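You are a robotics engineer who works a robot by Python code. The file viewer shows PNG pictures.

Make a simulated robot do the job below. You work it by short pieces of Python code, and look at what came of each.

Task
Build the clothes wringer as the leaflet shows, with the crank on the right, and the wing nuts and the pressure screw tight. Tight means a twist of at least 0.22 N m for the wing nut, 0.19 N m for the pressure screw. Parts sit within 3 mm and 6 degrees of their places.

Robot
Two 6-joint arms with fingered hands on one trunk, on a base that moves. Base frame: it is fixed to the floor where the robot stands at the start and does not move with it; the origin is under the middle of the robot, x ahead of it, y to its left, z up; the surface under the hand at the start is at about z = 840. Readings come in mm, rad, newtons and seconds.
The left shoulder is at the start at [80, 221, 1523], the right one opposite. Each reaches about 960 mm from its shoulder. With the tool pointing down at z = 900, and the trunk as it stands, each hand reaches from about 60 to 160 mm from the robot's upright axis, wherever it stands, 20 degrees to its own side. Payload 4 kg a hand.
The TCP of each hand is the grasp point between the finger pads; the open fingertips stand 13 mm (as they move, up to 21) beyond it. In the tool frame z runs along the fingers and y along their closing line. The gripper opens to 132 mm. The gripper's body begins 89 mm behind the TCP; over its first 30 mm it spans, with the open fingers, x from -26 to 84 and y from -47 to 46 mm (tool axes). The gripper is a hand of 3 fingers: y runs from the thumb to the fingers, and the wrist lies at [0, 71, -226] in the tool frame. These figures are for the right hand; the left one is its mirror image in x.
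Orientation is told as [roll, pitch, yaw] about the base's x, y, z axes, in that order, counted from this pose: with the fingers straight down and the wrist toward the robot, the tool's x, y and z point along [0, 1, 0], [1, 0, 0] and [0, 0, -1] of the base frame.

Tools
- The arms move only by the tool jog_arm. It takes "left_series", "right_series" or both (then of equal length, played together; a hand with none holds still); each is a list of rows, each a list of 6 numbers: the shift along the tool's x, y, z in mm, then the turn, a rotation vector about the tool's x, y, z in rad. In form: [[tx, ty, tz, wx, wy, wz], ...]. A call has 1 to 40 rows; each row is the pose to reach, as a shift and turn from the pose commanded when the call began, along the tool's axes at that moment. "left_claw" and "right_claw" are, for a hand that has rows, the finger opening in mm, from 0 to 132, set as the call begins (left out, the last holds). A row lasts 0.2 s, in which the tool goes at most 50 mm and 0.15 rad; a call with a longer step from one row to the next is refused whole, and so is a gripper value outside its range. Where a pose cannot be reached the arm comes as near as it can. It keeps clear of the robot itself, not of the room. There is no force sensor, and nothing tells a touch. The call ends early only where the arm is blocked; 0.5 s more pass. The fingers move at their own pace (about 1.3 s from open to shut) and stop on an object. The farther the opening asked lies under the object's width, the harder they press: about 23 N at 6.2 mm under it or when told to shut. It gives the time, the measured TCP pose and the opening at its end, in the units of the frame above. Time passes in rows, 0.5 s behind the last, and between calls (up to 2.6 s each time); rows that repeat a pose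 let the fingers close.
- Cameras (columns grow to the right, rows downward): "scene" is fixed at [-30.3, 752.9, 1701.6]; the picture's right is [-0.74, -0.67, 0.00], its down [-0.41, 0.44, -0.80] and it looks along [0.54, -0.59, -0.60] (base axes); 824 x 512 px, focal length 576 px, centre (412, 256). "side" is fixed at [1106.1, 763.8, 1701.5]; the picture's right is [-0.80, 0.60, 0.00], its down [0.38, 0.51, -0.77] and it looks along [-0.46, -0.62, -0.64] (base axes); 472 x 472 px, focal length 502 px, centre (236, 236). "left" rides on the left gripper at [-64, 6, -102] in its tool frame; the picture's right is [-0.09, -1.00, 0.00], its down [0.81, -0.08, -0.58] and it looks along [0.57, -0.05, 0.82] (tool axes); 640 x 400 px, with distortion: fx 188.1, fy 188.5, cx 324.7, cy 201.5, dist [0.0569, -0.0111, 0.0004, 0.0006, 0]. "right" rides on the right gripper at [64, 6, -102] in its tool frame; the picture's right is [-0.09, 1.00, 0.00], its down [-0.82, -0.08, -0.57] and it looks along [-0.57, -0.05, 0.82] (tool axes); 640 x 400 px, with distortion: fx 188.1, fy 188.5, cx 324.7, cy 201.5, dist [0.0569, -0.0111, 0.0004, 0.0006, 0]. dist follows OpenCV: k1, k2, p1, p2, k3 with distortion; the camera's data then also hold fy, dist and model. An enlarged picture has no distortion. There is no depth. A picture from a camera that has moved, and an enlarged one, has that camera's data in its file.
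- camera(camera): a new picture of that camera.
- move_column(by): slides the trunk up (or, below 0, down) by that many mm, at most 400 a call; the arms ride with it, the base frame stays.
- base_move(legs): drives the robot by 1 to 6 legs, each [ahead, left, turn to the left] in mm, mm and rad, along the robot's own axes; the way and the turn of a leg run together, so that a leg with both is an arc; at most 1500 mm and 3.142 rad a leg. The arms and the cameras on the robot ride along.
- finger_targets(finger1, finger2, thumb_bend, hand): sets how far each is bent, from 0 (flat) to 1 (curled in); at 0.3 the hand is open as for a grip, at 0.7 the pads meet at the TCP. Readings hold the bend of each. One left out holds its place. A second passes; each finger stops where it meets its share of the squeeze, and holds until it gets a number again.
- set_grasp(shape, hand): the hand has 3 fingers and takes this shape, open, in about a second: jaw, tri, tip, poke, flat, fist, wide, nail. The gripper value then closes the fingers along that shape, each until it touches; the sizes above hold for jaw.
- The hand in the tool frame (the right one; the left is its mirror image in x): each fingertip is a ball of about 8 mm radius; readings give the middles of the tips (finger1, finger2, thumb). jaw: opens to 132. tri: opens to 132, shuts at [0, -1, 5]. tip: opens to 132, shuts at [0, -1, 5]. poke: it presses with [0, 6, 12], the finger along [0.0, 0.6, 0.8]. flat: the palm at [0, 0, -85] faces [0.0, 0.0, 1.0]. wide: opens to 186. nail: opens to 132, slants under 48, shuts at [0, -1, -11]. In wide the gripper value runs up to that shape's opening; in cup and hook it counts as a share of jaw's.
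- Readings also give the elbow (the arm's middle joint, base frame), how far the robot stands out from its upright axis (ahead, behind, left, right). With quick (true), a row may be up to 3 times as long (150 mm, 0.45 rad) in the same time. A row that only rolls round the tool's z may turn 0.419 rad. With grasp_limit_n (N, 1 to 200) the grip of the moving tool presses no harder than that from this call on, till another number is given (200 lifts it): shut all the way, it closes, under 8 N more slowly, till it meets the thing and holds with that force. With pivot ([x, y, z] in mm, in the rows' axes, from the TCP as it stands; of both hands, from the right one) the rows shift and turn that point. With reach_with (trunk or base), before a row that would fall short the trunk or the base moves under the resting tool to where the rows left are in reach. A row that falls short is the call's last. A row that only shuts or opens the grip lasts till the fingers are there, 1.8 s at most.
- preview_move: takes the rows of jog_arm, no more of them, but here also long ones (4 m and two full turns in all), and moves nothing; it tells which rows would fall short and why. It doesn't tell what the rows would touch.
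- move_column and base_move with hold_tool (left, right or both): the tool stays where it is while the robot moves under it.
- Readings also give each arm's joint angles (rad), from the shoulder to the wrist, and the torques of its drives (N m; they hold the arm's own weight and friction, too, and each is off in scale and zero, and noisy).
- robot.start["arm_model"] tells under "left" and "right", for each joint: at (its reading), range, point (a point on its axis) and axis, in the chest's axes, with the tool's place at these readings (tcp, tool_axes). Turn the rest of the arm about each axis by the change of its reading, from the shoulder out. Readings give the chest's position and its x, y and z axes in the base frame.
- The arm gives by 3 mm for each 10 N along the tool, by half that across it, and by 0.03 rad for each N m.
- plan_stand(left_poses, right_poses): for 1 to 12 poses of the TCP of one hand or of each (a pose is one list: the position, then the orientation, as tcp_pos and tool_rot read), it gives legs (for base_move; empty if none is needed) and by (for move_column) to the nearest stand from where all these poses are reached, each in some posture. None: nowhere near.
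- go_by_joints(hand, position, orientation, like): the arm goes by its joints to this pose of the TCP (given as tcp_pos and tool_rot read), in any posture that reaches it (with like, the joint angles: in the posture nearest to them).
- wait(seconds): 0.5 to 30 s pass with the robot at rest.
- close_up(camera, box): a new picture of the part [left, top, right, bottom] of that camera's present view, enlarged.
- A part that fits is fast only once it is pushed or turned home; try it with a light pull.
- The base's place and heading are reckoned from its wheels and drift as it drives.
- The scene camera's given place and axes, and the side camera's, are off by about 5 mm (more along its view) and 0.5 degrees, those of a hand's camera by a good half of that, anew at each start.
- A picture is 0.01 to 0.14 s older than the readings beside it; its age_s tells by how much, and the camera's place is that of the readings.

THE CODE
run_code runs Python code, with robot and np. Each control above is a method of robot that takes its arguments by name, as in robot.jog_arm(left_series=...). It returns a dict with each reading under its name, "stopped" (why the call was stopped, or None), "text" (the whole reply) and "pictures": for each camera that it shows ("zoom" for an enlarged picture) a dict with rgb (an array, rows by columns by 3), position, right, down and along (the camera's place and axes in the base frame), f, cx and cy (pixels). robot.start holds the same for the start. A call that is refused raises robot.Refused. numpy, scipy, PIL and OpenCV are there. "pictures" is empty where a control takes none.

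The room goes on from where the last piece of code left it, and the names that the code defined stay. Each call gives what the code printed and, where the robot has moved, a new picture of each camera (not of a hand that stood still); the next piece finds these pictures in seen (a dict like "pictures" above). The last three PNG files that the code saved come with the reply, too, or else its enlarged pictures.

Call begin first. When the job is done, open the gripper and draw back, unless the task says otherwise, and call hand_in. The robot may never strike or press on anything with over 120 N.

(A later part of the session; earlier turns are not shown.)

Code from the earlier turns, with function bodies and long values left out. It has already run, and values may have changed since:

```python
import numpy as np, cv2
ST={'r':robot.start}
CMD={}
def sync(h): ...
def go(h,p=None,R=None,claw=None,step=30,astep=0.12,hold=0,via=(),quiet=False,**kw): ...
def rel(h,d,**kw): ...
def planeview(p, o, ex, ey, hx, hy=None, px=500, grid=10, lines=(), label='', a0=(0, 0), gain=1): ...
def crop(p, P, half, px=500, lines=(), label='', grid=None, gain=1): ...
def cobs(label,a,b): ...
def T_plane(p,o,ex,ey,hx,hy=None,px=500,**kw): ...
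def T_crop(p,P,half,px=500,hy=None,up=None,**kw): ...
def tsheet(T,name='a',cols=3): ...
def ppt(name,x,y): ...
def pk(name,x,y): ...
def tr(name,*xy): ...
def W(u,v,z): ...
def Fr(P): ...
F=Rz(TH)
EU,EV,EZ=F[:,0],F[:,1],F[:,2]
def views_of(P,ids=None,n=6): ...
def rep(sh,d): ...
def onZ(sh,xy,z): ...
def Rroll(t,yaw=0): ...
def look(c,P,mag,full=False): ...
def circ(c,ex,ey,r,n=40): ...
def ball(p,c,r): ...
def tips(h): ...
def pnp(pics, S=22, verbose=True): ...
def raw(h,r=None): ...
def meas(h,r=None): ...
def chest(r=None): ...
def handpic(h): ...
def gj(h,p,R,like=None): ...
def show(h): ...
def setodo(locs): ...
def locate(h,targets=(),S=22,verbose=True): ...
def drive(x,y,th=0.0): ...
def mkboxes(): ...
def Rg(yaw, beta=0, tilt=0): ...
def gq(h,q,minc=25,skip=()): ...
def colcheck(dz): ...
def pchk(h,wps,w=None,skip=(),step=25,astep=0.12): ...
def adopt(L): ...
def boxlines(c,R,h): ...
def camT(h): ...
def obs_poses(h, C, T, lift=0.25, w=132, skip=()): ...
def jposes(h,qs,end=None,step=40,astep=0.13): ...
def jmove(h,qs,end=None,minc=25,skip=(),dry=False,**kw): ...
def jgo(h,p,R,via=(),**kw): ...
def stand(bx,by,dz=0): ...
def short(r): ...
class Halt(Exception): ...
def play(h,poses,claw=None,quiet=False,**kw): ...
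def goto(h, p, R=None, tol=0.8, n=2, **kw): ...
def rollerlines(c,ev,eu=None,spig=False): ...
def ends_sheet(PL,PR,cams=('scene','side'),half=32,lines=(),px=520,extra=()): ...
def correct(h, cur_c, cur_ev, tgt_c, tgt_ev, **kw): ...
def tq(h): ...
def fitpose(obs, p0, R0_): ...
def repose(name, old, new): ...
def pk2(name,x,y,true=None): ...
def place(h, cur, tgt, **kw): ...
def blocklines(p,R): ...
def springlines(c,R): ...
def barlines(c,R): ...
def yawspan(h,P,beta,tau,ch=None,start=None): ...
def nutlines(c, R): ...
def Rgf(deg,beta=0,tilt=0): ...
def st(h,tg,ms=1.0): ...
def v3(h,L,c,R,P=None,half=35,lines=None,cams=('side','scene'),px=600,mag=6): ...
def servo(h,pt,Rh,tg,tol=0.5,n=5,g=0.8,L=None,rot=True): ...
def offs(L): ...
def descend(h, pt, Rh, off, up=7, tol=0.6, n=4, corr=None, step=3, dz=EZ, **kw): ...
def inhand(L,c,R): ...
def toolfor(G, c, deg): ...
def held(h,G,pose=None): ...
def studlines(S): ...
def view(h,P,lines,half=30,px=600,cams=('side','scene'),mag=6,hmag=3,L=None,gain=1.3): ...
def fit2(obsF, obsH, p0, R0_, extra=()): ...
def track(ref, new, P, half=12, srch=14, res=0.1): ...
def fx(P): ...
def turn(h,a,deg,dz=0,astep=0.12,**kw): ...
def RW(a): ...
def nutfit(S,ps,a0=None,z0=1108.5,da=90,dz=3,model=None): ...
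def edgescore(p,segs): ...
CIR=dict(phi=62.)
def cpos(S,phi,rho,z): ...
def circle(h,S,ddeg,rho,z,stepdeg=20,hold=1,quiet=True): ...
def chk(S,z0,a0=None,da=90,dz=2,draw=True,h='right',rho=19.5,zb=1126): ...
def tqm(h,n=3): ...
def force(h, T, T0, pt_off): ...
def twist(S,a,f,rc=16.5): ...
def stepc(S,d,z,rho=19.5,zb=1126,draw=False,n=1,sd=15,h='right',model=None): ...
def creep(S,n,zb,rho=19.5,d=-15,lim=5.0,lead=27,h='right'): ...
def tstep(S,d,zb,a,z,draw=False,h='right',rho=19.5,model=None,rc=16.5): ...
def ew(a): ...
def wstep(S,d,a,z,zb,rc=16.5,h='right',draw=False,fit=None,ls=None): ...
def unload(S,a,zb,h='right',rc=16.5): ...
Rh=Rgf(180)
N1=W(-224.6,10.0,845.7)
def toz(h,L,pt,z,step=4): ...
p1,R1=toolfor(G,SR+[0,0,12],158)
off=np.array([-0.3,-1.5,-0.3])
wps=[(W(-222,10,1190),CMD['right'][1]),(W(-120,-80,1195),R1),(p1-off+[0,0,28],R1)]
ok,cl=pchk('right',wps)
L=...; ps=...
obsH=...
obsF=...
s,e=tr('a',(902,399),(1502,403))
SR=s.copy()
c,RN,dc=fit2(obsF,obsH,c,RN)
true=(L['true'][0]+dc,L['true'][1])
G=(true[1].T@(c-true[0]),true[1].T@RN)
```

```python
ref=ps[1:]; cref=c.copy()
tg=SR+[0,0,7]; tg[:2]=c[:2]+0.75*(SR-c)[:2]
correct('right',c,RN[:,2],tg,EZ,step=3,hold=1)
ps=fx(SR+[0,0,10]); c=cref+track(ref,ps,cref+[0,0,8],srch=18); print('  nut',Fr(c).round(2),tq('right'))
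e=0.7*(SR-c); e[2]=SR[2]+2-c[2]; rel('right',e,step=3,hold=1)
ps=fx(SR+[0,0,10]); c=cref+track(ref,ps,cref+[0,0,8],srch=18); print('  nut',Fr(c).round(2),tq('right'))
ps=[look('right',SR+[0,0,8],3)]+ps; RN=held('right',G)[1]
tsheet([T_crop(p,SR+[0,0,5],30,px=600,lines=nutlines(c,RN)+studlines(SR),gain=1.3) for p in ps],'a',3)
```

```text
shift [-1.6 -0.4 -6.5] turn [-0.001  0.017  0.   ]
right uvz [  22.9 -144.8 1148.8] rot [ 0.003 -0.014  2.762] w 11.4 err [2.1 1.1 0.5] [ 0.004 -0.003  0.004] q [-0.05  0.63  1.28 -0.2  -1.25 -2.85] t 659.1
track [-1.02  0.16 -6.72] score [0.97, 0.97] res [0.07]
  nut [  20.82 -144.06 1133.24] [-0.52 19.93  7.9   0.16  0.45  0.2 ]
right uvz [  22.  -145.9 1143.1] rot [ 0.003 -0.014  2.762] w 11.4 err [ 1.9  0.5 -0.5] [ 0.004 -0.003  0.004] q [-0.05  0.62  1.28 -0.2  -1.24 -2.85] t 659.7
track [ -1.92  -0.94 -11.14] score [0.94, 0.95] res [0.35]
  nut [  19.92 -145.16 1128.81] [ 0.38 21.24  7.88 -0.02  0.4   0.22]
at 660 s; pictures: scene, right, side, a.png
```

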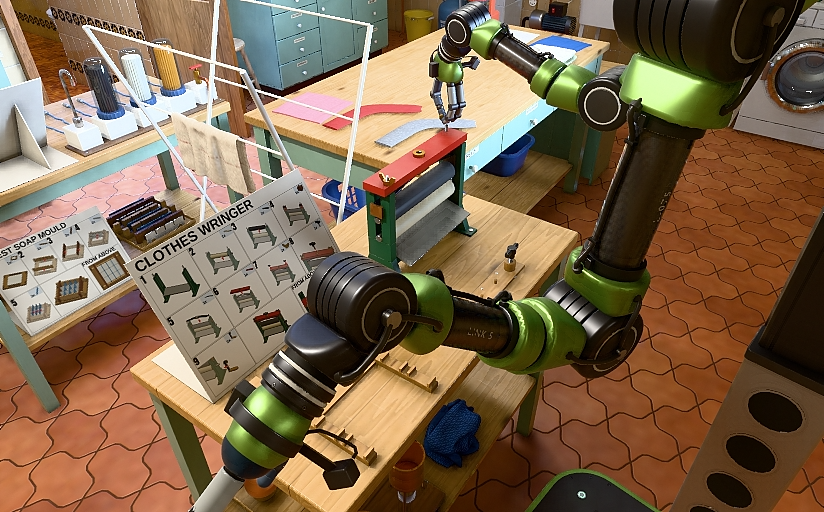

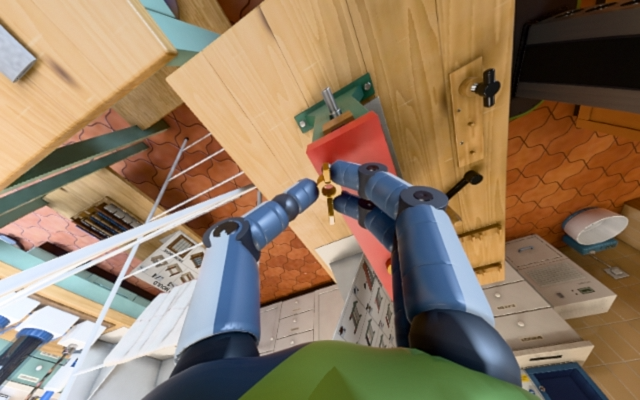

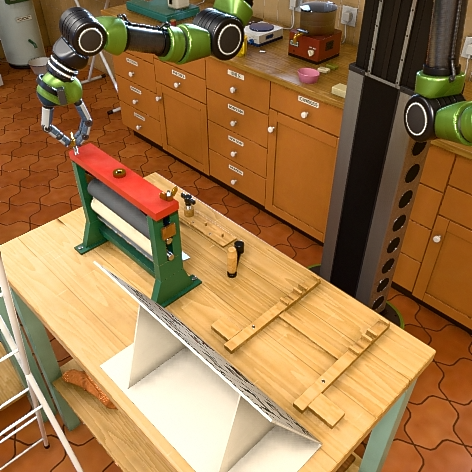

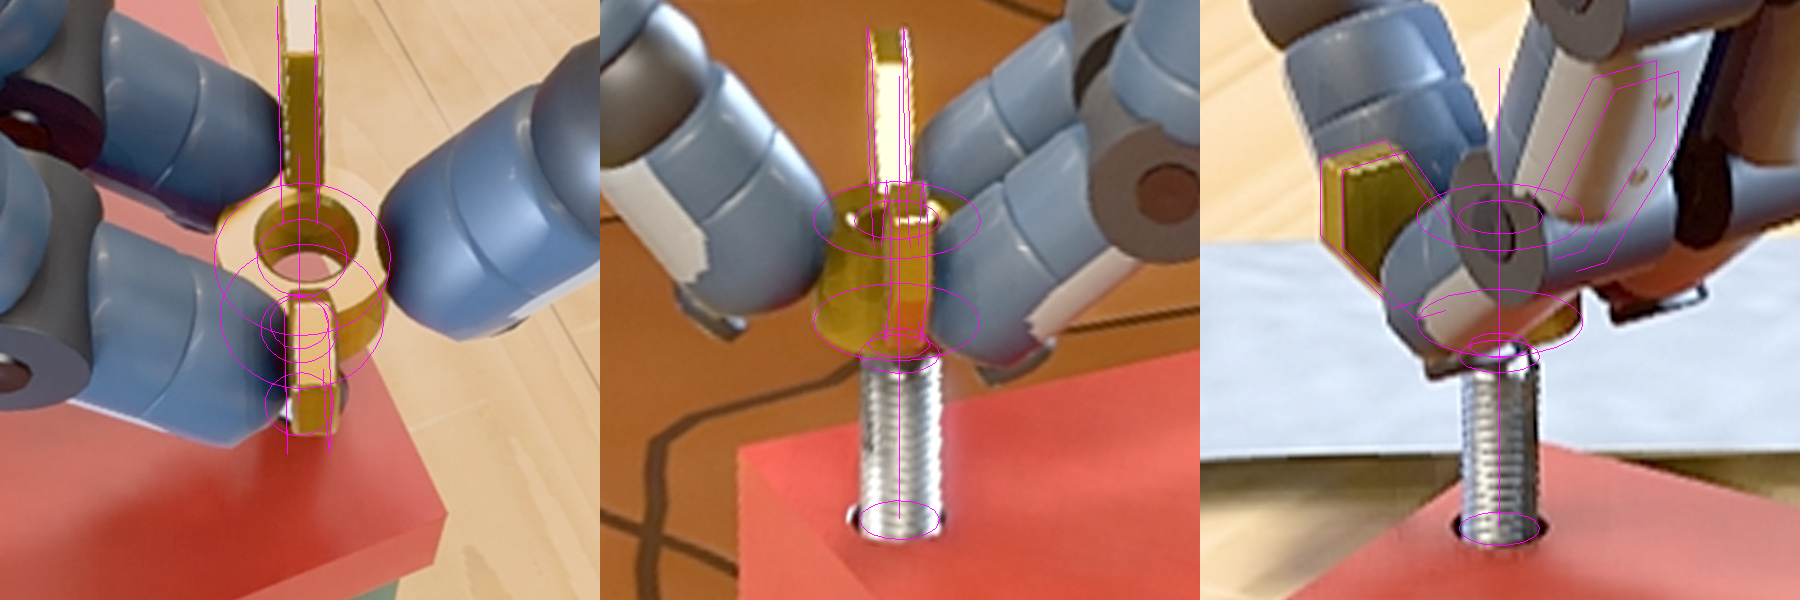

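```python
T0=tqm('right',3); ref=ps[1:]; cref=c.copy(); z0=c[2]; zc=CMD['right'][0][2]
for i in range(13):
    rel('right',-EZ*(2.0 if c[2]>1113 else 1.0),hold=1,quiet=True); new=fx(c+[0,0,6]); c=c+track(ref,new,c+[0,0,12],srch=6); ref=new; lag=(c[2]-z0)-(CMD['right'][0][2]-zc)
    print('  nut',Fr(c).round(2),'lag',lag.round(1),'F',(F.T@force('right',tq('right'),T0,np.zeros(3))[0]).round(1))
    if lag>2.0: break
ps=[look('right',SR+[0,0,-4],3)]+ref
tsheet([T_crop(p,SR+[0,0,-7],30,px=600,lines=nutlines(c,RN)+studlines(SR),gain=1.3) for p in ps],'a',3)
```

```text
track [-0.39  0.39 -2.83] score [0.92, 0.93] res [0.14]
  nut [  19.53 -144.77 1125.99] lag -0.8 F [ 0.4 -0.1 -0.8]
track [-0.64  0.06 -1.86] score [0.99, 0.99] res [0.07]
  nut [  18.89 -144.71 1124.13] lag -0.7 F [ 0.4  0.2 -0.1]
track [ 0.94  0.16 -1.83] score [0.98, 0.97] res [0.09]
  nut [  19.83 -144.56 1122.3 ] lag -0.5 F [ 0.1  0.  -0.1]
track [ 0.47 -0.41 -1.84] score [0.95, 0.96] res [0.07]
  nut [  20.3  -144.96 1120.46] lag -0.4 F [ 0.7 -0.  -0.9]
track [-0.19 -0.14 -1.73] score [0.98, 0.98] res [0.19]
  nut [  20.1  -145.1  1118.73] lag -0.1 F [ 0.5  0.3 -1.2]
track [-0.05  0.11 -2.95] score [0.98, 0.98] res [0.08]
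  nut [  20.05 -144.99 1115.78] lag -1.0 F [ 0.5 -0.3 -1. ]
track [-0.38 -0.35 -1.87] score [0.97, 0.93] res [0.04]
  nut [  19.67 -145.34 1113.91] lag -0.9 F [ 0.7 -0.5 -1.5]
track [ 0.06  0.12 -2.96] score [0.91, 0.94] res [0.05]
  nut [  19.73 -145.22 1110.95] lag -1.9 F [-1.   0.4  0.4]
track [ 0.01  0.01 -0.05] score [0.99, 1.0] res [0.07]
  nut [  19.74 -145.21 1110.9 ] lag -0.9 F [-0.8  0.3  0. ]
track [-0.07 -0.12 -0.17] score [1.0, 0.98] res [0.11]
  nut [  19.67 -145.34 1110.73] lag -0.1 F [-0.6 -0.6 -1.9]
track [-0.02 -0.02 -0.23] score [0.99, 0.97] res [0.13]
  nut [  19.65 -145.36 1110.5 ] lag 0.7 F [-1.8  0.8 -3.5]
track [0. 0. 0.] score [0.99, 0.97] res [0.]
  nut [  19.65 -145.36 1110.5 ] lag 1.7 F [-2.2  0.7 -3.4]
track [-0.01 -0.01 -0.17] score [0.99, 0.97] res [0.06]
  nut [  19.64 -145.36 1110.33] lag 2.5 F [-1.4  0.5 -5.4]
at 669 s; pictures: scene, right, side, a.png
```

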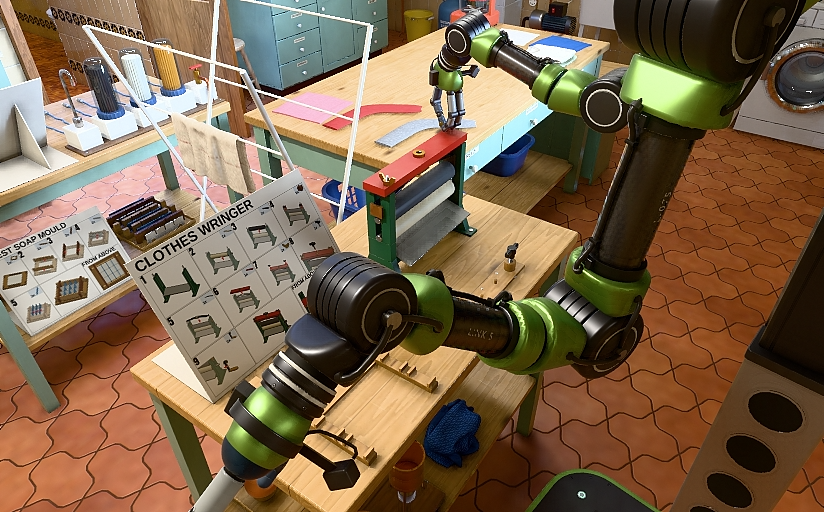

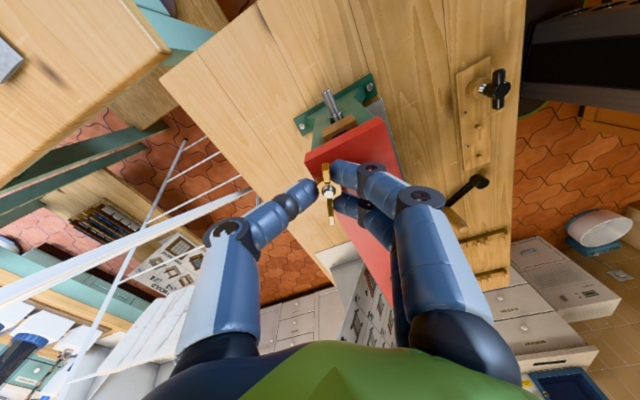

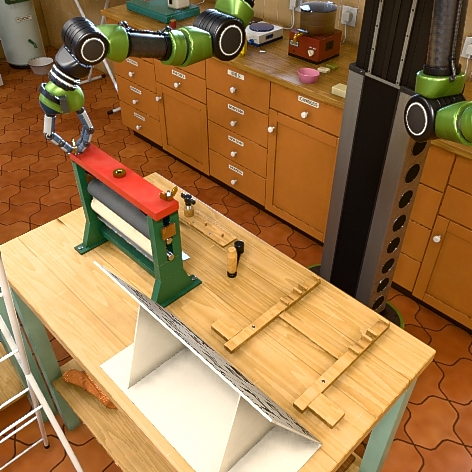

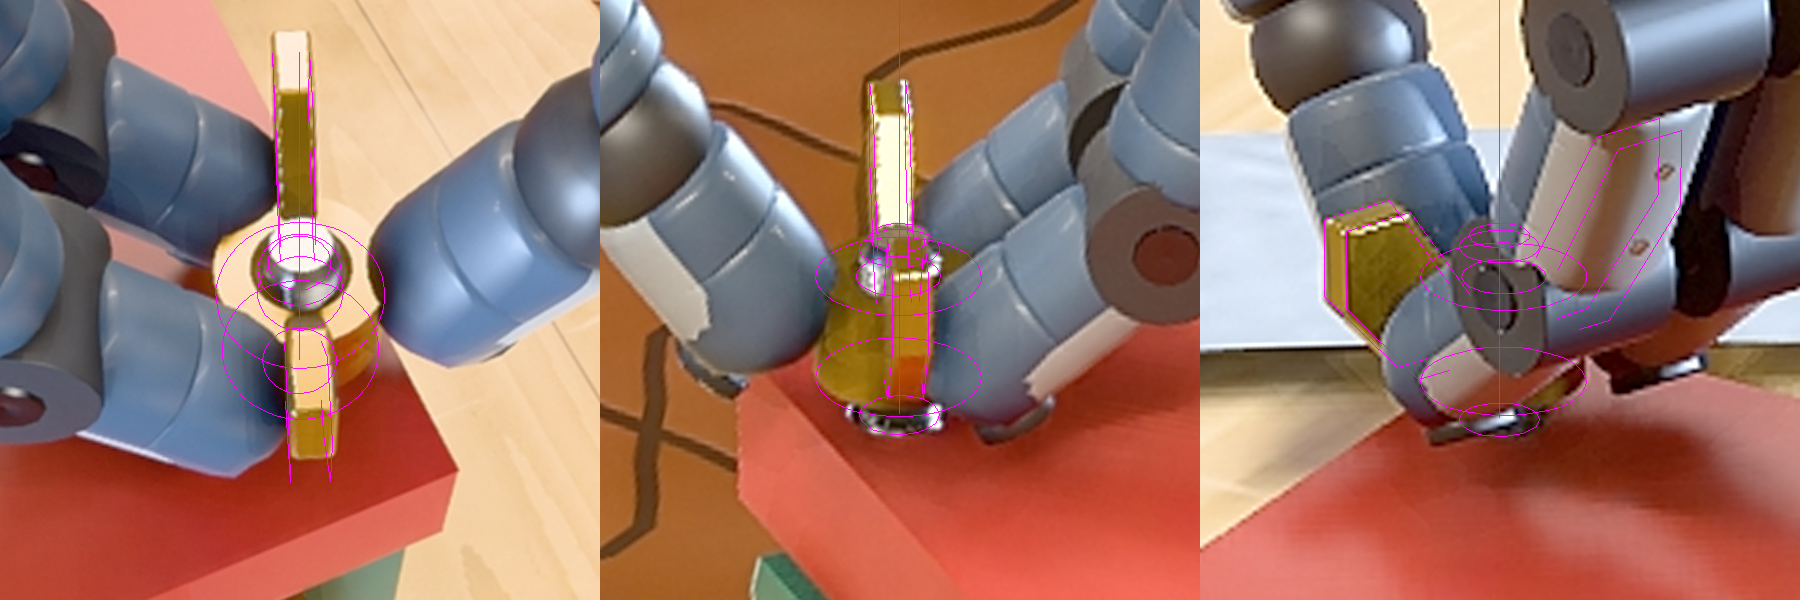

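```python
rel('right',[0,0,1.0],quiet=True)
aR=CMD['right'][0]+CMD['right'][1]@G[0]
turn('right',aR,-45,0,astep=0.1,grasp_limit_n=10); print(tq('right'),ST['r']['right_fingertips'])
turn('right',aR,-45,0,astep=0.1); print(tq('right'),ST['r']['right_fingertips'])
rel('right',[0,0,5.5],step=1.5,hold=1); print(tq('right'),ST['r']['right_fingertips'])
c=SR.copy(); c[2]=1110.4; RN=held('right',G)[1]
ps=view('right',SR+[0,0,-7],nutlines(c,RN)+studlines(SR))
```

```text
right uvz [  19.1 -146.2 1125.6] rot [ 0.006 -0.012  1.981] w 9.9 err [-0.1  0.7  2. ] [-0.002 -0.003  0.009] q [-0.11  0.72  1.05 -0.62 -1.46 -2.04] t 671.0
[-1.96 20.31  6.81  0.44  0.26  0.43] [[12.2, 9.6, 3.8], [-11.6, 11.1, 5.7], [-0.4, -11.7, 2.7]]
right uvz [  17.3 -145.8 1124.8] rot [ 0.007 -0.009  1.19 ] w 9.7 err [-0.7  0.8  1.2] [-0.006  0.002  0.003] q [-0.12  0.95  0.61 -0.65 -1.79 -1.29] t 673.0
[-0.82 22.88  7.42  0.4   0.2   0.39] [[12.2, 9.6, 3.8], [-11.6, 11.1, 5.7], [-0.3, -12.5, 3.1]]
right uvz [  18.7 -144.4 1127.4] rot [ 0.011 -0.013  1.19 ] w 9.4 err [ 0.6  2.3 -1.7] [-0.001  0.004  0.003] q [-0.11  0.94  0.64 -0.65 -1.81 -1.3 ] t 674.1
[-0.48 27.89 10.16 -0.49  0.04  0.35] [[12.2, 9.6, 3.8], [-11.6, 11.1, 5.7], [-0.3, -12.5, 3.1]]
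at 674 s; pictures: scene, right, side, a.png
```

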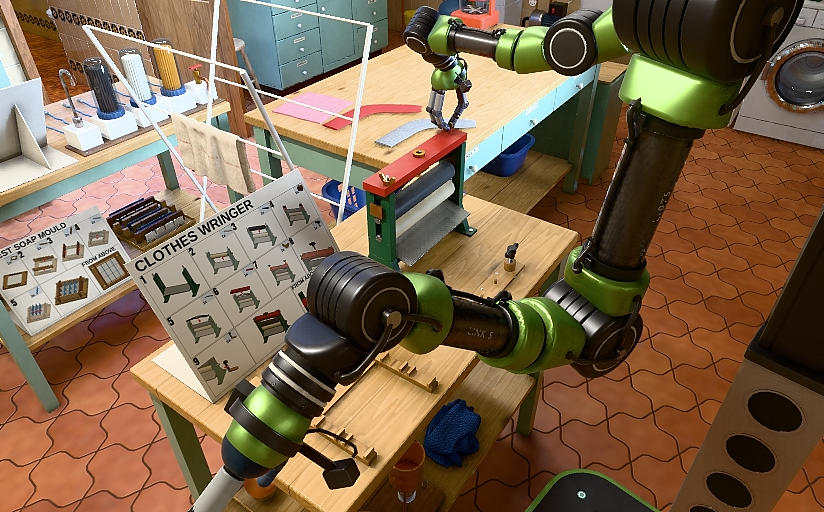

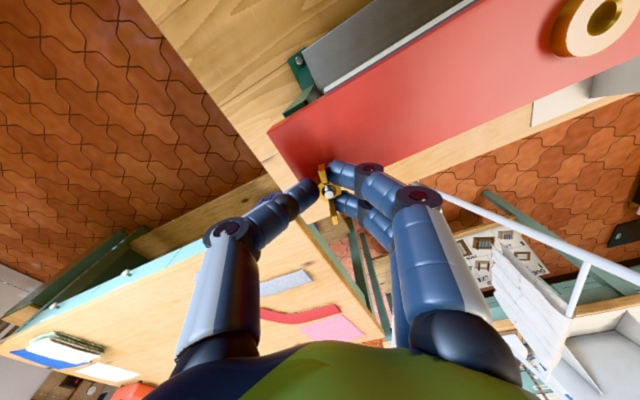

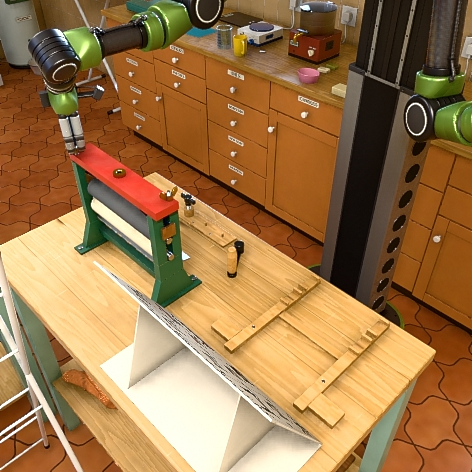

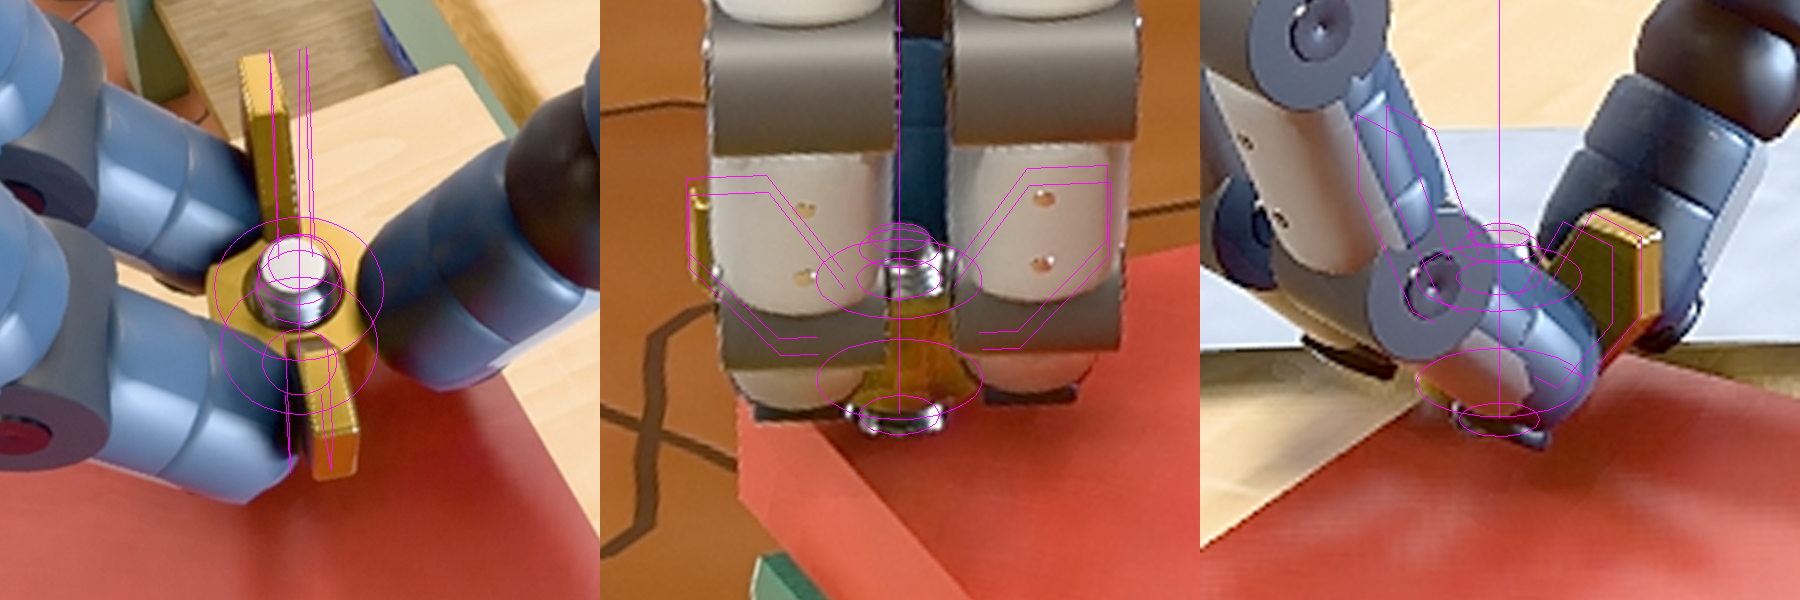

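```python
rel('right',[0,0,-2],hold=1,quiet=True)
go('right',None,None,claw=30,hold=2,grasp_limit_n=200); rel('right',[0,0,45],step=8)
Rc=Rgf(150); TB=np.array([-0.5,-56.5,5.0])
pt=SR+[0,0,25]-Rc@TB+ew(60)*19.5
ok,cl=pchk('right',[(pt,Rc)],w=95)
go('right',pt+[0,0,10],Rc,claw=95,step=20,quiet=True); go('right',pt,Rc,step=5,hold=2); print(ST['r']['right_fingertips'],tq('right'))
tb=CMD['right'][0]+Rc@TB
ps=[look('right',SR+[0,0,10],2)]+fx(SR+[0,0,10])
a,z=nutfit(SR,ps[1:],-15,1110,30,1.5); c[2]=z
tsheet([T_crop(q,SR+[0,0,10],45,px=600,lines=nutlines(c,RW(a))+[ball(q,tb,8.7)],gain=1.3) for q in ps],'a',3)
```

```text
right uvz [  18.9 -146.  1128.2] rot [ 0.006 -0.015  1.189] w 29.8 err [0.9 0.7 1.1] [-0.001 -0.001  0.002] q [-0.11  0.94  0.65 -0.65 -1.81 -1.3 ] t 676.9
right uvz [  18.8 -144.4 1172.9] rot [ 0.006 -0.015  1.189] w 29.8 err [0.7 2.3 0.8] [-0.001 -0.001  0.002] q [-0.11  0.94  0.78 -0.68 -1.91 -1.38] t 678.5
pchk right ik 0.0 margin 0.15 clear (17, 'finger', 'studR') q [-0.14  0.53  1.47 -0.34 -1.38 -2.65]
right uvz [ -18.8  -97.6 1157.4] rot [-0.002  0.006  2.621] w 95.2 err [0.9 2.5 0.9] [-0.001 -0.006  0.003] q [-0.15  0.51  1.5  -0.34 -1.39 -2.66] t 682.4
[[11.6, 55.5, 5.5], [-12.3, 55.0, 5.4], [-0.7, -56.8, 3.9]] [ 0.32 17.64  7.81 -0.04  0.41  0.13]
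nutfit angle -13.0 z 1110.0 score 86.3
at 682 s; pictures: scene, right, side, a.png
```

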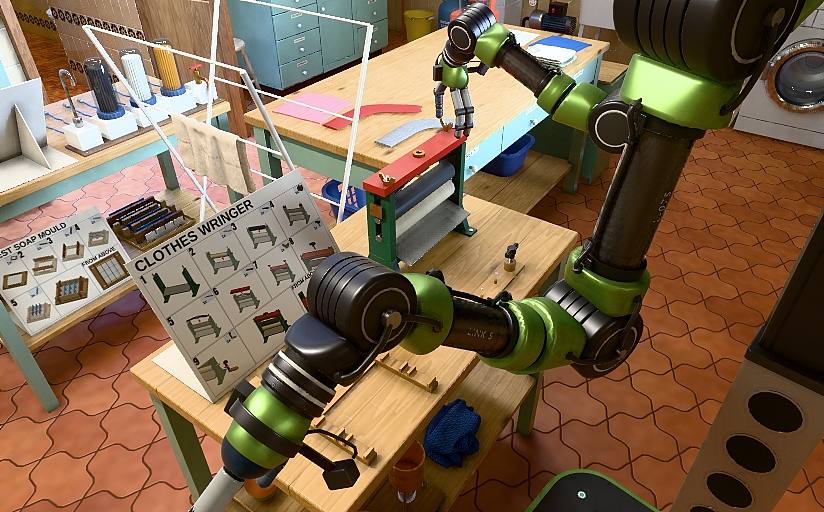

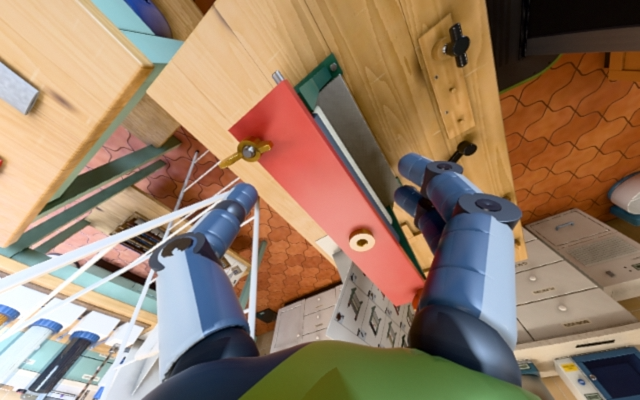

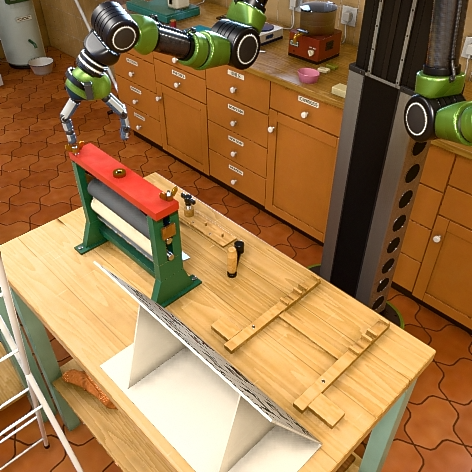

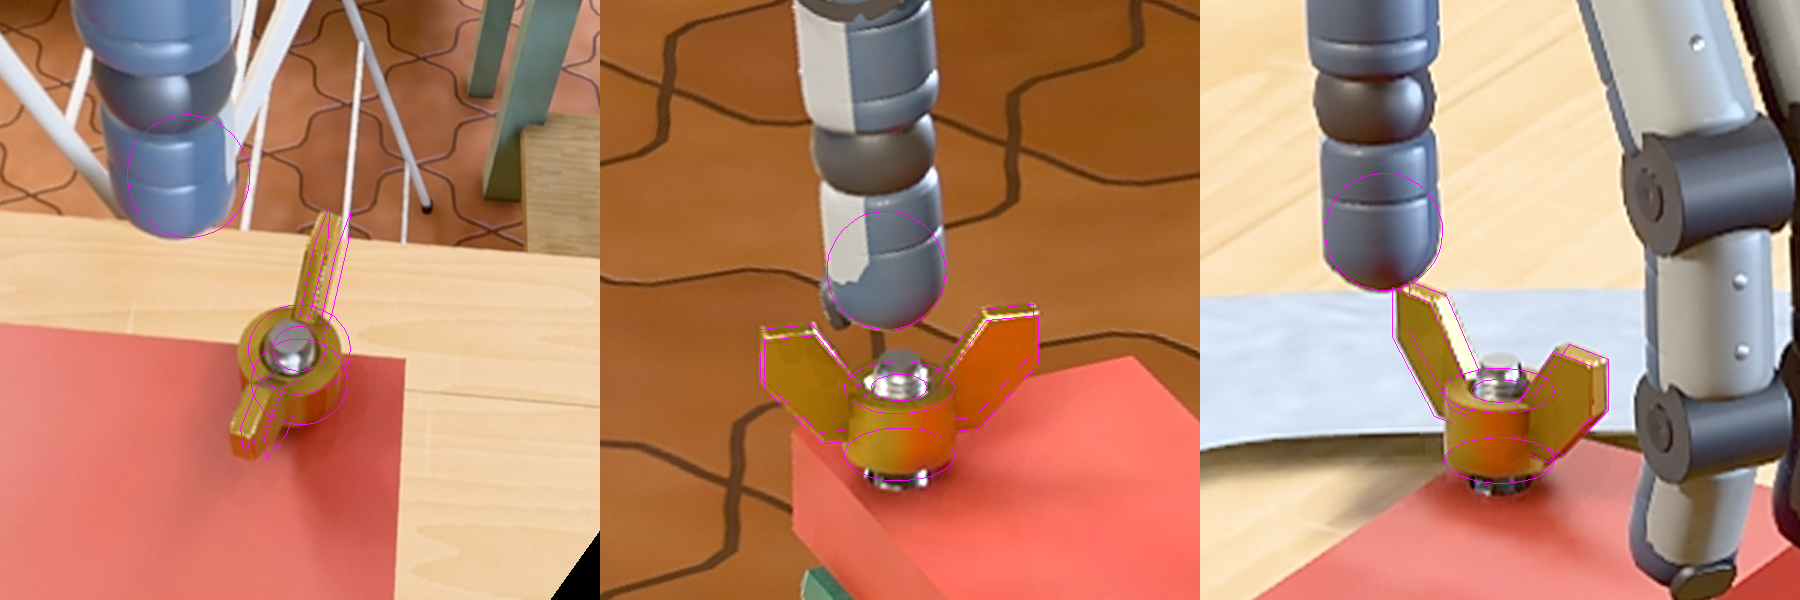

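```python
TBo=Rc@TB+EU*0.3; CIR['phi']=60.
go('right',cpos(SR,60,19.5,1126),step=6,hold=1); T0=tqm('right',5); print(T0)
for i in range(16):
    zb=min(1126,z+19)
    a,z,fn=stepc(SR,-90 if i else -135,z,zb=zb,draw=False)
    if fn>5 or z<1106.15: break
a,z=chk(SR,z,a,da=10,dz=0.5)
```

```text
right uvz [ -19.9  -98.3 1131.3] rot [-0.002  0.006  2.621] w 95.2 err [0.1 1.8 0.3] [-0.001 -0.006  0.003] q [-0.15  0.49  1.46 -0.34 -1.33 -2.64] t 683.9
[ 0.22  17.756  8.108  0.042  0.314  0.134]
nutfit angle -101.5 z 1109.83 score 86.0
  phi -75.0 lead 26.5 F [-2.5  0.1 -0.2] Fn,twist [2.487 0.041] res [ 0.3 -0.8  0.9 -0.1  0.1  1. ] w 96.7
nutfit angle -194.0 z 1109.32 score 88.8
  phi -165.0 lead 29.0 F [-0.2  2.  -1.2] Fn,twist [1.926 0.032] res [-2.6 -1.9  0.7 -1.5  0.5  0.9] w 93.3
nutfit angle -288.0 z 1109.51 score 85.3
  phi -255.0 lead 33.0 F [ 2.9 -1.2 -0. ] Fn,twist [3.089 0.051] res [ 1.3  0.1  0.4  0.4 -0.3  1. ] w 92.6
nutfit angle -371.0 z 1108.94 score 69.7
  phi -345.0 lead 26.0 F [ 1.1 -1.6 -0.2] Fn,twist [1.406 0.023] res [ 0.5  1.3 -1.1  0.5 -0.2 -0.8] w 95.6
nutfit angle -459.5 z 1108.48 score 87.7
  phi -435.0 lead 24.5 F [-2.8 -0.2  0.9] Fn,twist [2.758 0.046] res [ 0.8  0.4 -0.1  0.2 -0.3  0.8] w 95.4
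nutfit angle -553.5 z 1108.12 score 87.2
  phi -525.0 lead 28.5 F [ 1.3  1.5 -2.5] Fn,twist [1.776 0.029] res [-1.8 -2.1  1.3 -1.   0.6  0.5] w 93.4
nutfit angle -645.0 z 1107.61 score 86.3
  phi -615.0 lead 30.0 F [1.7 0.3 0.4] Fn,twist [1.613 0.027] res [-1.3 -0.7  0.2 -0.6  0.3 -0.2] w 93.5
nutfit angle -729.5 z 1107.59 score 64.6
  phi -705.0 lead 24.5 F [ 1.2 -2.  -0.2] Fn,twist [1.8  0.03] res [ 0.5 -0.1  0.3  0.3 -0.   0.1] w 94.4
nutfit angle -818.5 z 1107.28 score 89.6
  phi -795.0 lead 23.5 F [-2.6 -0.2  0.4] Fn,twist [2.588 0.043] res [-0.1  0.1 -0.2 -0.6 -0.3  2.2] w 95.0
nutfit angle -912.0 z 1106.82 score 89.8
  phi -885.0 lead 27.0 F [-0.6  2.3 -0.8] Fn,twist [2.088 0.034] res [-1.1 -1.5  0.9 -0.6  0.4  0.3] w 95.1
nutfit angle -1007.0 z 1106.56 score 91.0
  phi -975.0 lead 32.0 F [ 2.4  0.4 -0.8] Fn,twist [2.127 0.035] res [-0.3 -1.6  1.4 -0.   0.5 -0.5] w 94.9
nutfit angle -1092.0 z 1106.39 score 64.7
  phi -1065.0 lead 27.0 F [-1.1 -1.2  2.2] Fn,twist [1.363 0.022] res [-0.   0.6 -0.6 -0.1 -0.2  0.3] w 93.8
nutfit angle -1181.0 z 1106.73 score 87.4
  phi -1155.0 lead 26.0 F [-1.7 -0.5 -0.9] Fn,twist [1.539 0.025] res [ 0.1 -0.1  0.1  0.1  0.  -0.1] w 96.1
nutfit angle -1274.0 z 1105.57 score 88.3
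  phi -1245.0 lead 29.0 F [-0.3  2.  -0.7] Fn,twist [1.881 0.031] res [-0.7 -0.2 -0.  -0.6 -0.1  1.2] w 93.2
nutfit angle -1274.0 z 1105.57 score 87.7
at 713 s; pictures: scene, right, side, a.png
```

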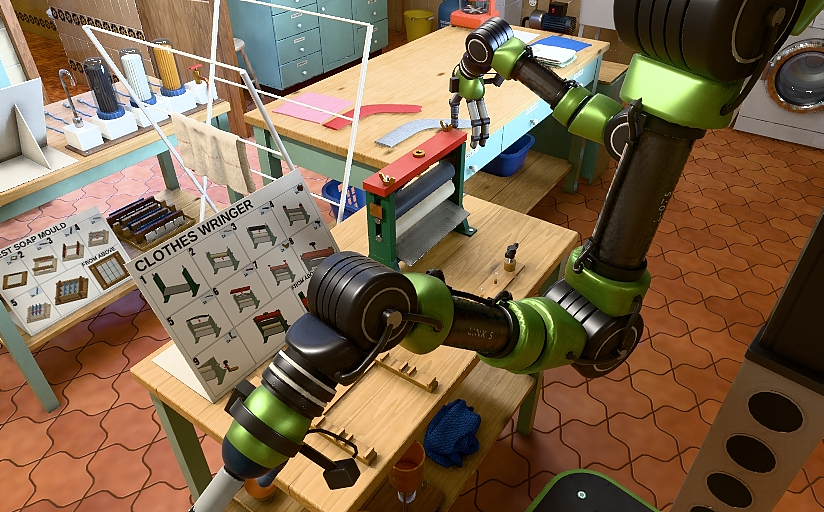

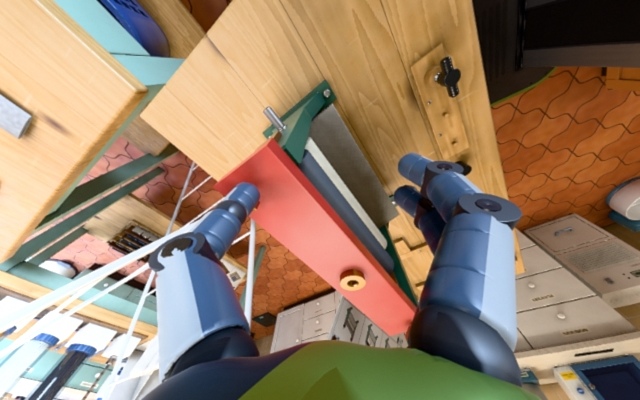

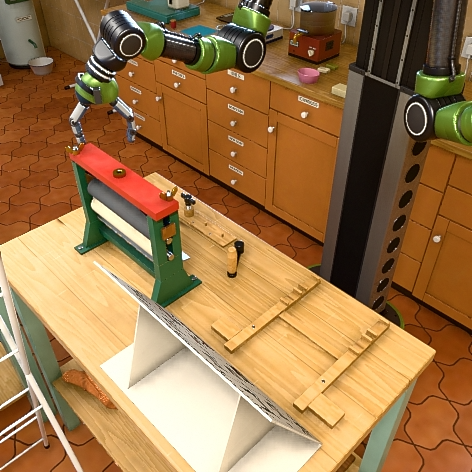

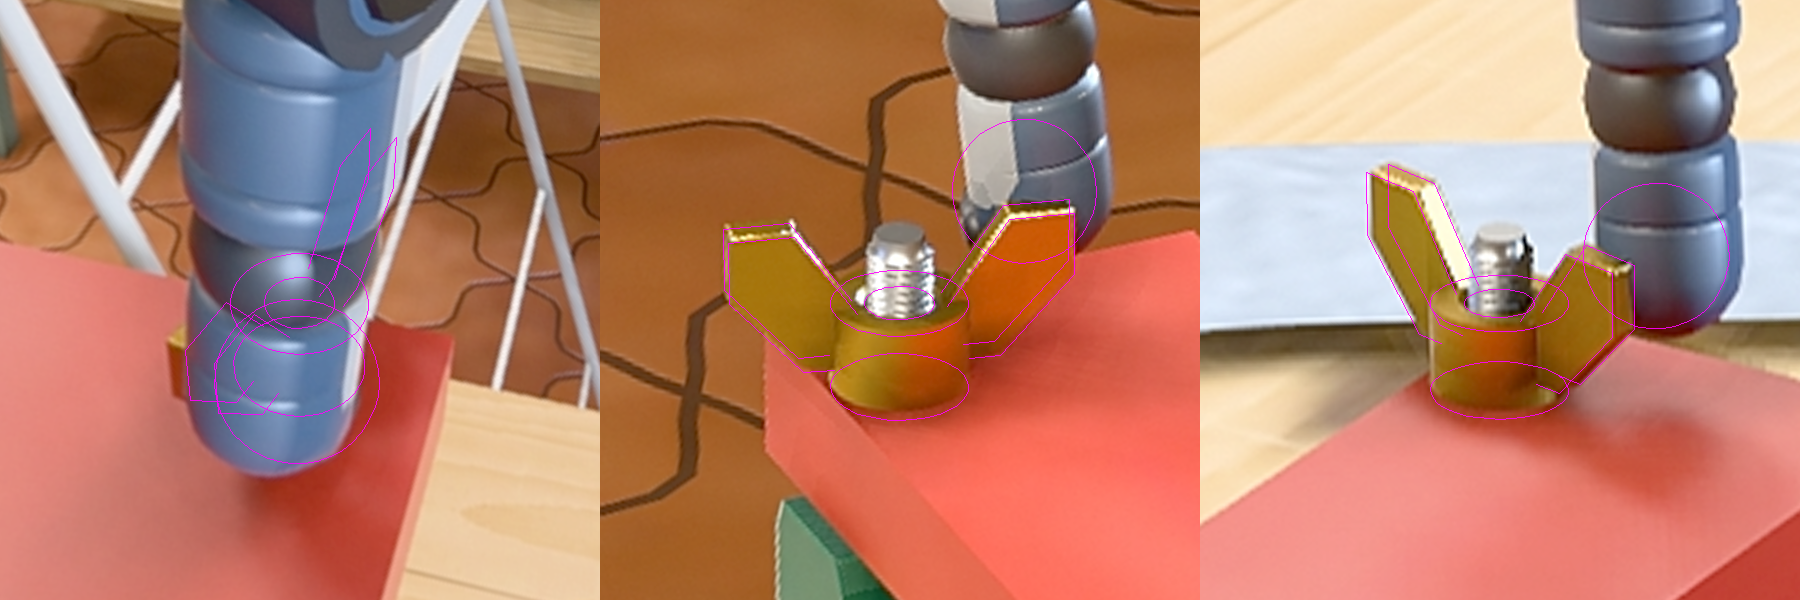

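```python
creep(SR,16,1124.5,lim=4.5)
a,z=chk(SR,1105.3,CIR['phi']-22,da=25,dz=0.5); print(a%360)
```

```text
-1380.0 [2.2, 2.3, 2.0, 3.2, 2.8, 2.2, 4.1, 3.7, 6.3] [ 7.  -2.9 -1.9] 96.1
nutfit angle -1402.0 z 1105.7 score 59.0
38.0
at 722 s; pictures: scene, right, side, a.png
```

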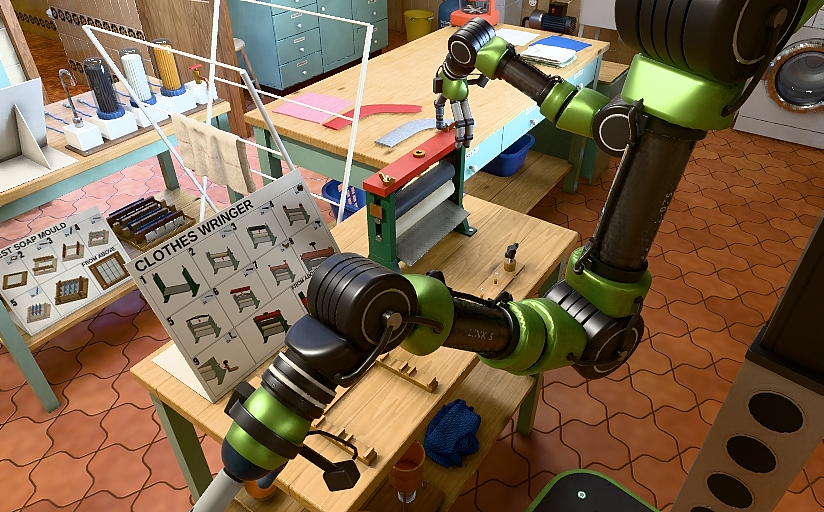

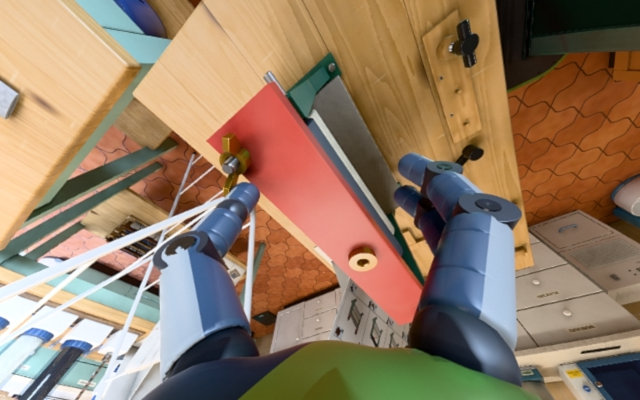

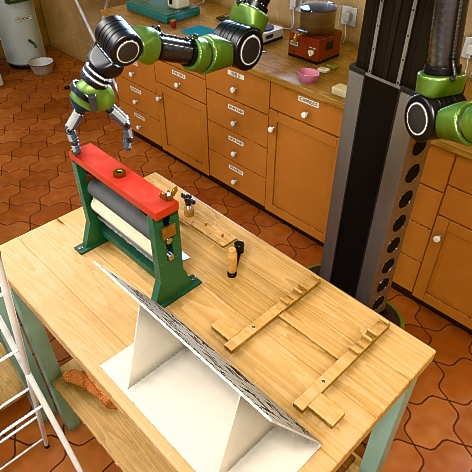

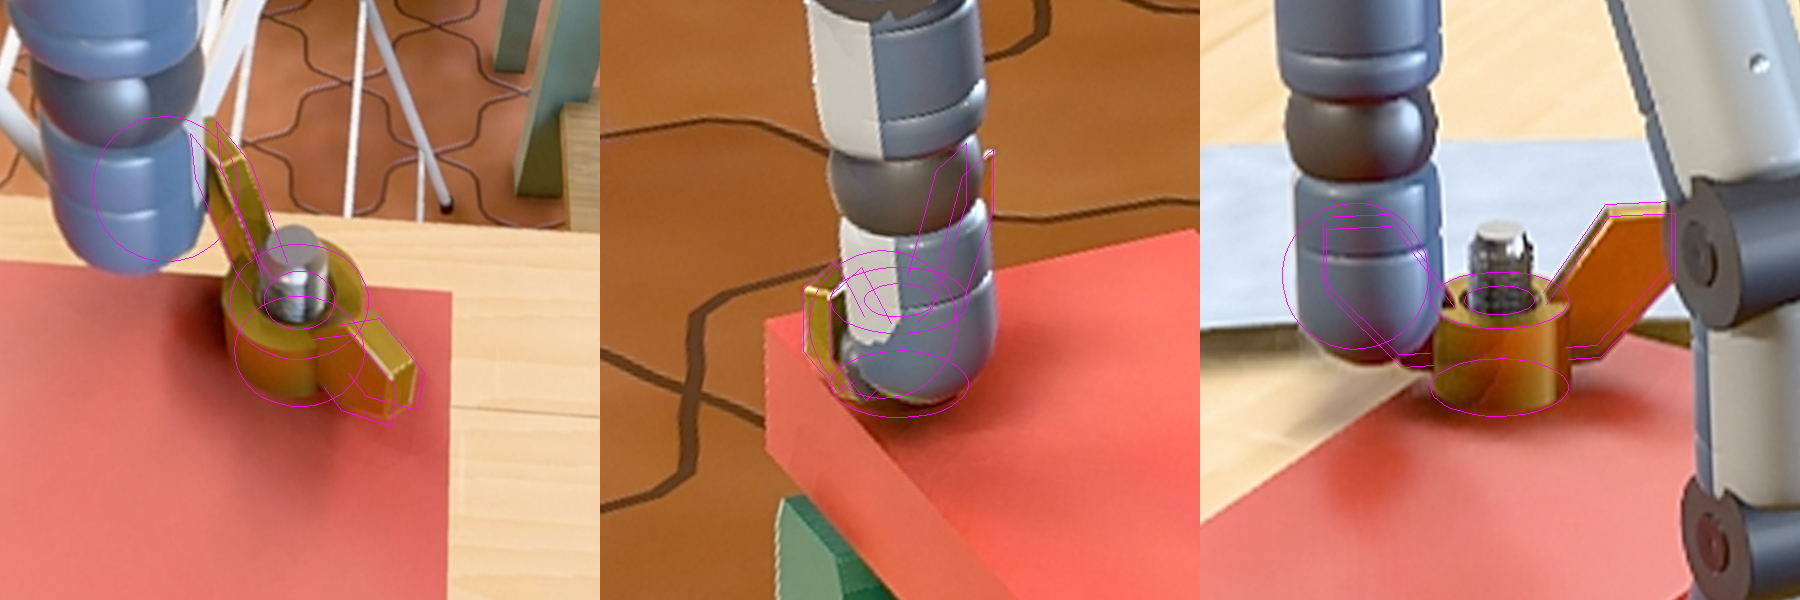

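```python
circle('right',SR,35,19.5,1124.5,stepdeg=12); go('right',cpos(SR,CIR['phi'],19.5,1146),step=8,quiet=True)
a,z=chk(SR,1105.4,38,da=20,dz=0.5,draw=False); a+=180
CIR['phi']=a+48; go('right',cpos(SR,CIR['phi'],19.5,1146),step=10,quiet=True); go('right',cpos(SR,CIR['phi'],19.5,1124),step=6,hold=1)
T0=tqm('right',5); print(T0.round(2))
circle('right',SR,-22,19.5,1124,stepdeg=6)
for i in range(12):
    a,z,fn=wstep(SR,-9,a,z,1124,rc=17.5,draw=True)
    if fn>16: break
```

```text
nutfit angle 38.0 z 1105.1 score 88.4
right uvz [ -31.5 -133.7 1129.4] rot [0.    0.001 2.621] w 94.2 err [-0.4  2.8  0.4] [-0.    -0.001  0.003] q [-0.08  0.46  1.5  -0.3  -1.32 -2.7 ] t 727.7
[ 0.17 17.44  8.03  0.07  0.31  0.13]
nutfit angle 217.2 z 1105.05 score 94.9
  angle 217.2 give 4.5 F [-3.9  2.2 -0.2] Fn,twist [4.083 0.071] Fr 1.8 res [-0.3 -0.6  0.5 -0.1  0.2 -0.2] thumb [-1.0, -56.9, 4.4]
nutfit angle 210.4 z 1105.0 score 93.1
  angle 210.39999999999998 give 5.2 F [-6.1  4.3 -0.3] Fn,twist [6.791 0.119] Fr 3.1 res [-0.7 -1.1  0.7 -0.5  0.2  0.5] thumb [0.2, -57.4, 4.0]
nutfit angle 204.1 z 1104.95 score 95.4
  angle 204.09999999999997 give 6.0 F [-7.   5.4  0.1] Fn,twist [7.827 0.137] Fr 4.2 res [-0.3 -1.5  1.2 -0.2  0.4  0.2] thumb [0.2, -57.4, 4.0]
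nutfit angle 196.8 z 1105.0 score 95.8
  angle 196.79999999999995 give 6.6 F [-7.4  7.4 -0.4] Fn,twist [9.239 0.162] Fr 4.9 res [-0.5 -1.1  0.8 -0.3  0.3  0.2] thumb [0.2, -57.4, 4.0]
nutfit angle 192.5 z 1105.0 score 93.7
  angle 192.49999999999994 give 8.0 F [-7.1  8.8 -0.6] Fn,twist [10.166  0.178] Fr 5.0 res [-1.  -1.2  0.7 -0.6  0.3  0.6] thumb [0.2, -57.4, 4.0]
nutfit angle 186.2 z 1105.05 score 90.9
  angle 186.19999999999993 give 8.8 F [-6.7 11.  -0.7] Fn,twist [11.656  0.204] Fr 5.5 res [-1.1 -0.9  0.4 -0.6  0.2  0.3] thumb [0.2, -57.4, 4.0]
nutfit angle 180.9 z 1105.05 score 89.3
  angle 180.89999999999992 give 10.0 F [-6.5 12.3 -0.9] Fn,twist [12.357  0.216] Fr 6.3 res [-1.1 -1.4  0.8 -0.7  0.3  0.7] thumb [0.2, -57.4, 4.0]
nutfit angle 177.1 z 1104.95 score 87.8
  angle 177.0999999999999 give 11.6 F [-5.1 13.9 -0.7] Fn,twist [13.623  0.238] Fr 5.8 res [-1.3 -1.2  0.6 -0.9  0.2  1. ] thumb [0.2, -57.4, 4.0]
nutfit angle 172.3 z 1104.95 score 85.5
  angle 172.2999999999999 give 12.8 F [-4.1 15.7 -1.2] Fn,twist [14.963  0.262] Fr 6.2 res [-1.3 -1.3  0.7 -0.8  0.3  0.5] thumb [0.2, -56.3, 4.2]
nutfit angle 168.5 z 1104.95 score 84.7
  angle 168.4999999999999 give 14.4 F [-2.5 17.3 -1.5] Fn,twist [16.419  0.287] Fr 5.9 res [-1.8 -0.9  0.1 -1.1  0.2  0.9] thumb [-0.1, -56.5, 4.3]
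at 751 s; pictures: scene, right, left, side, a.png
```

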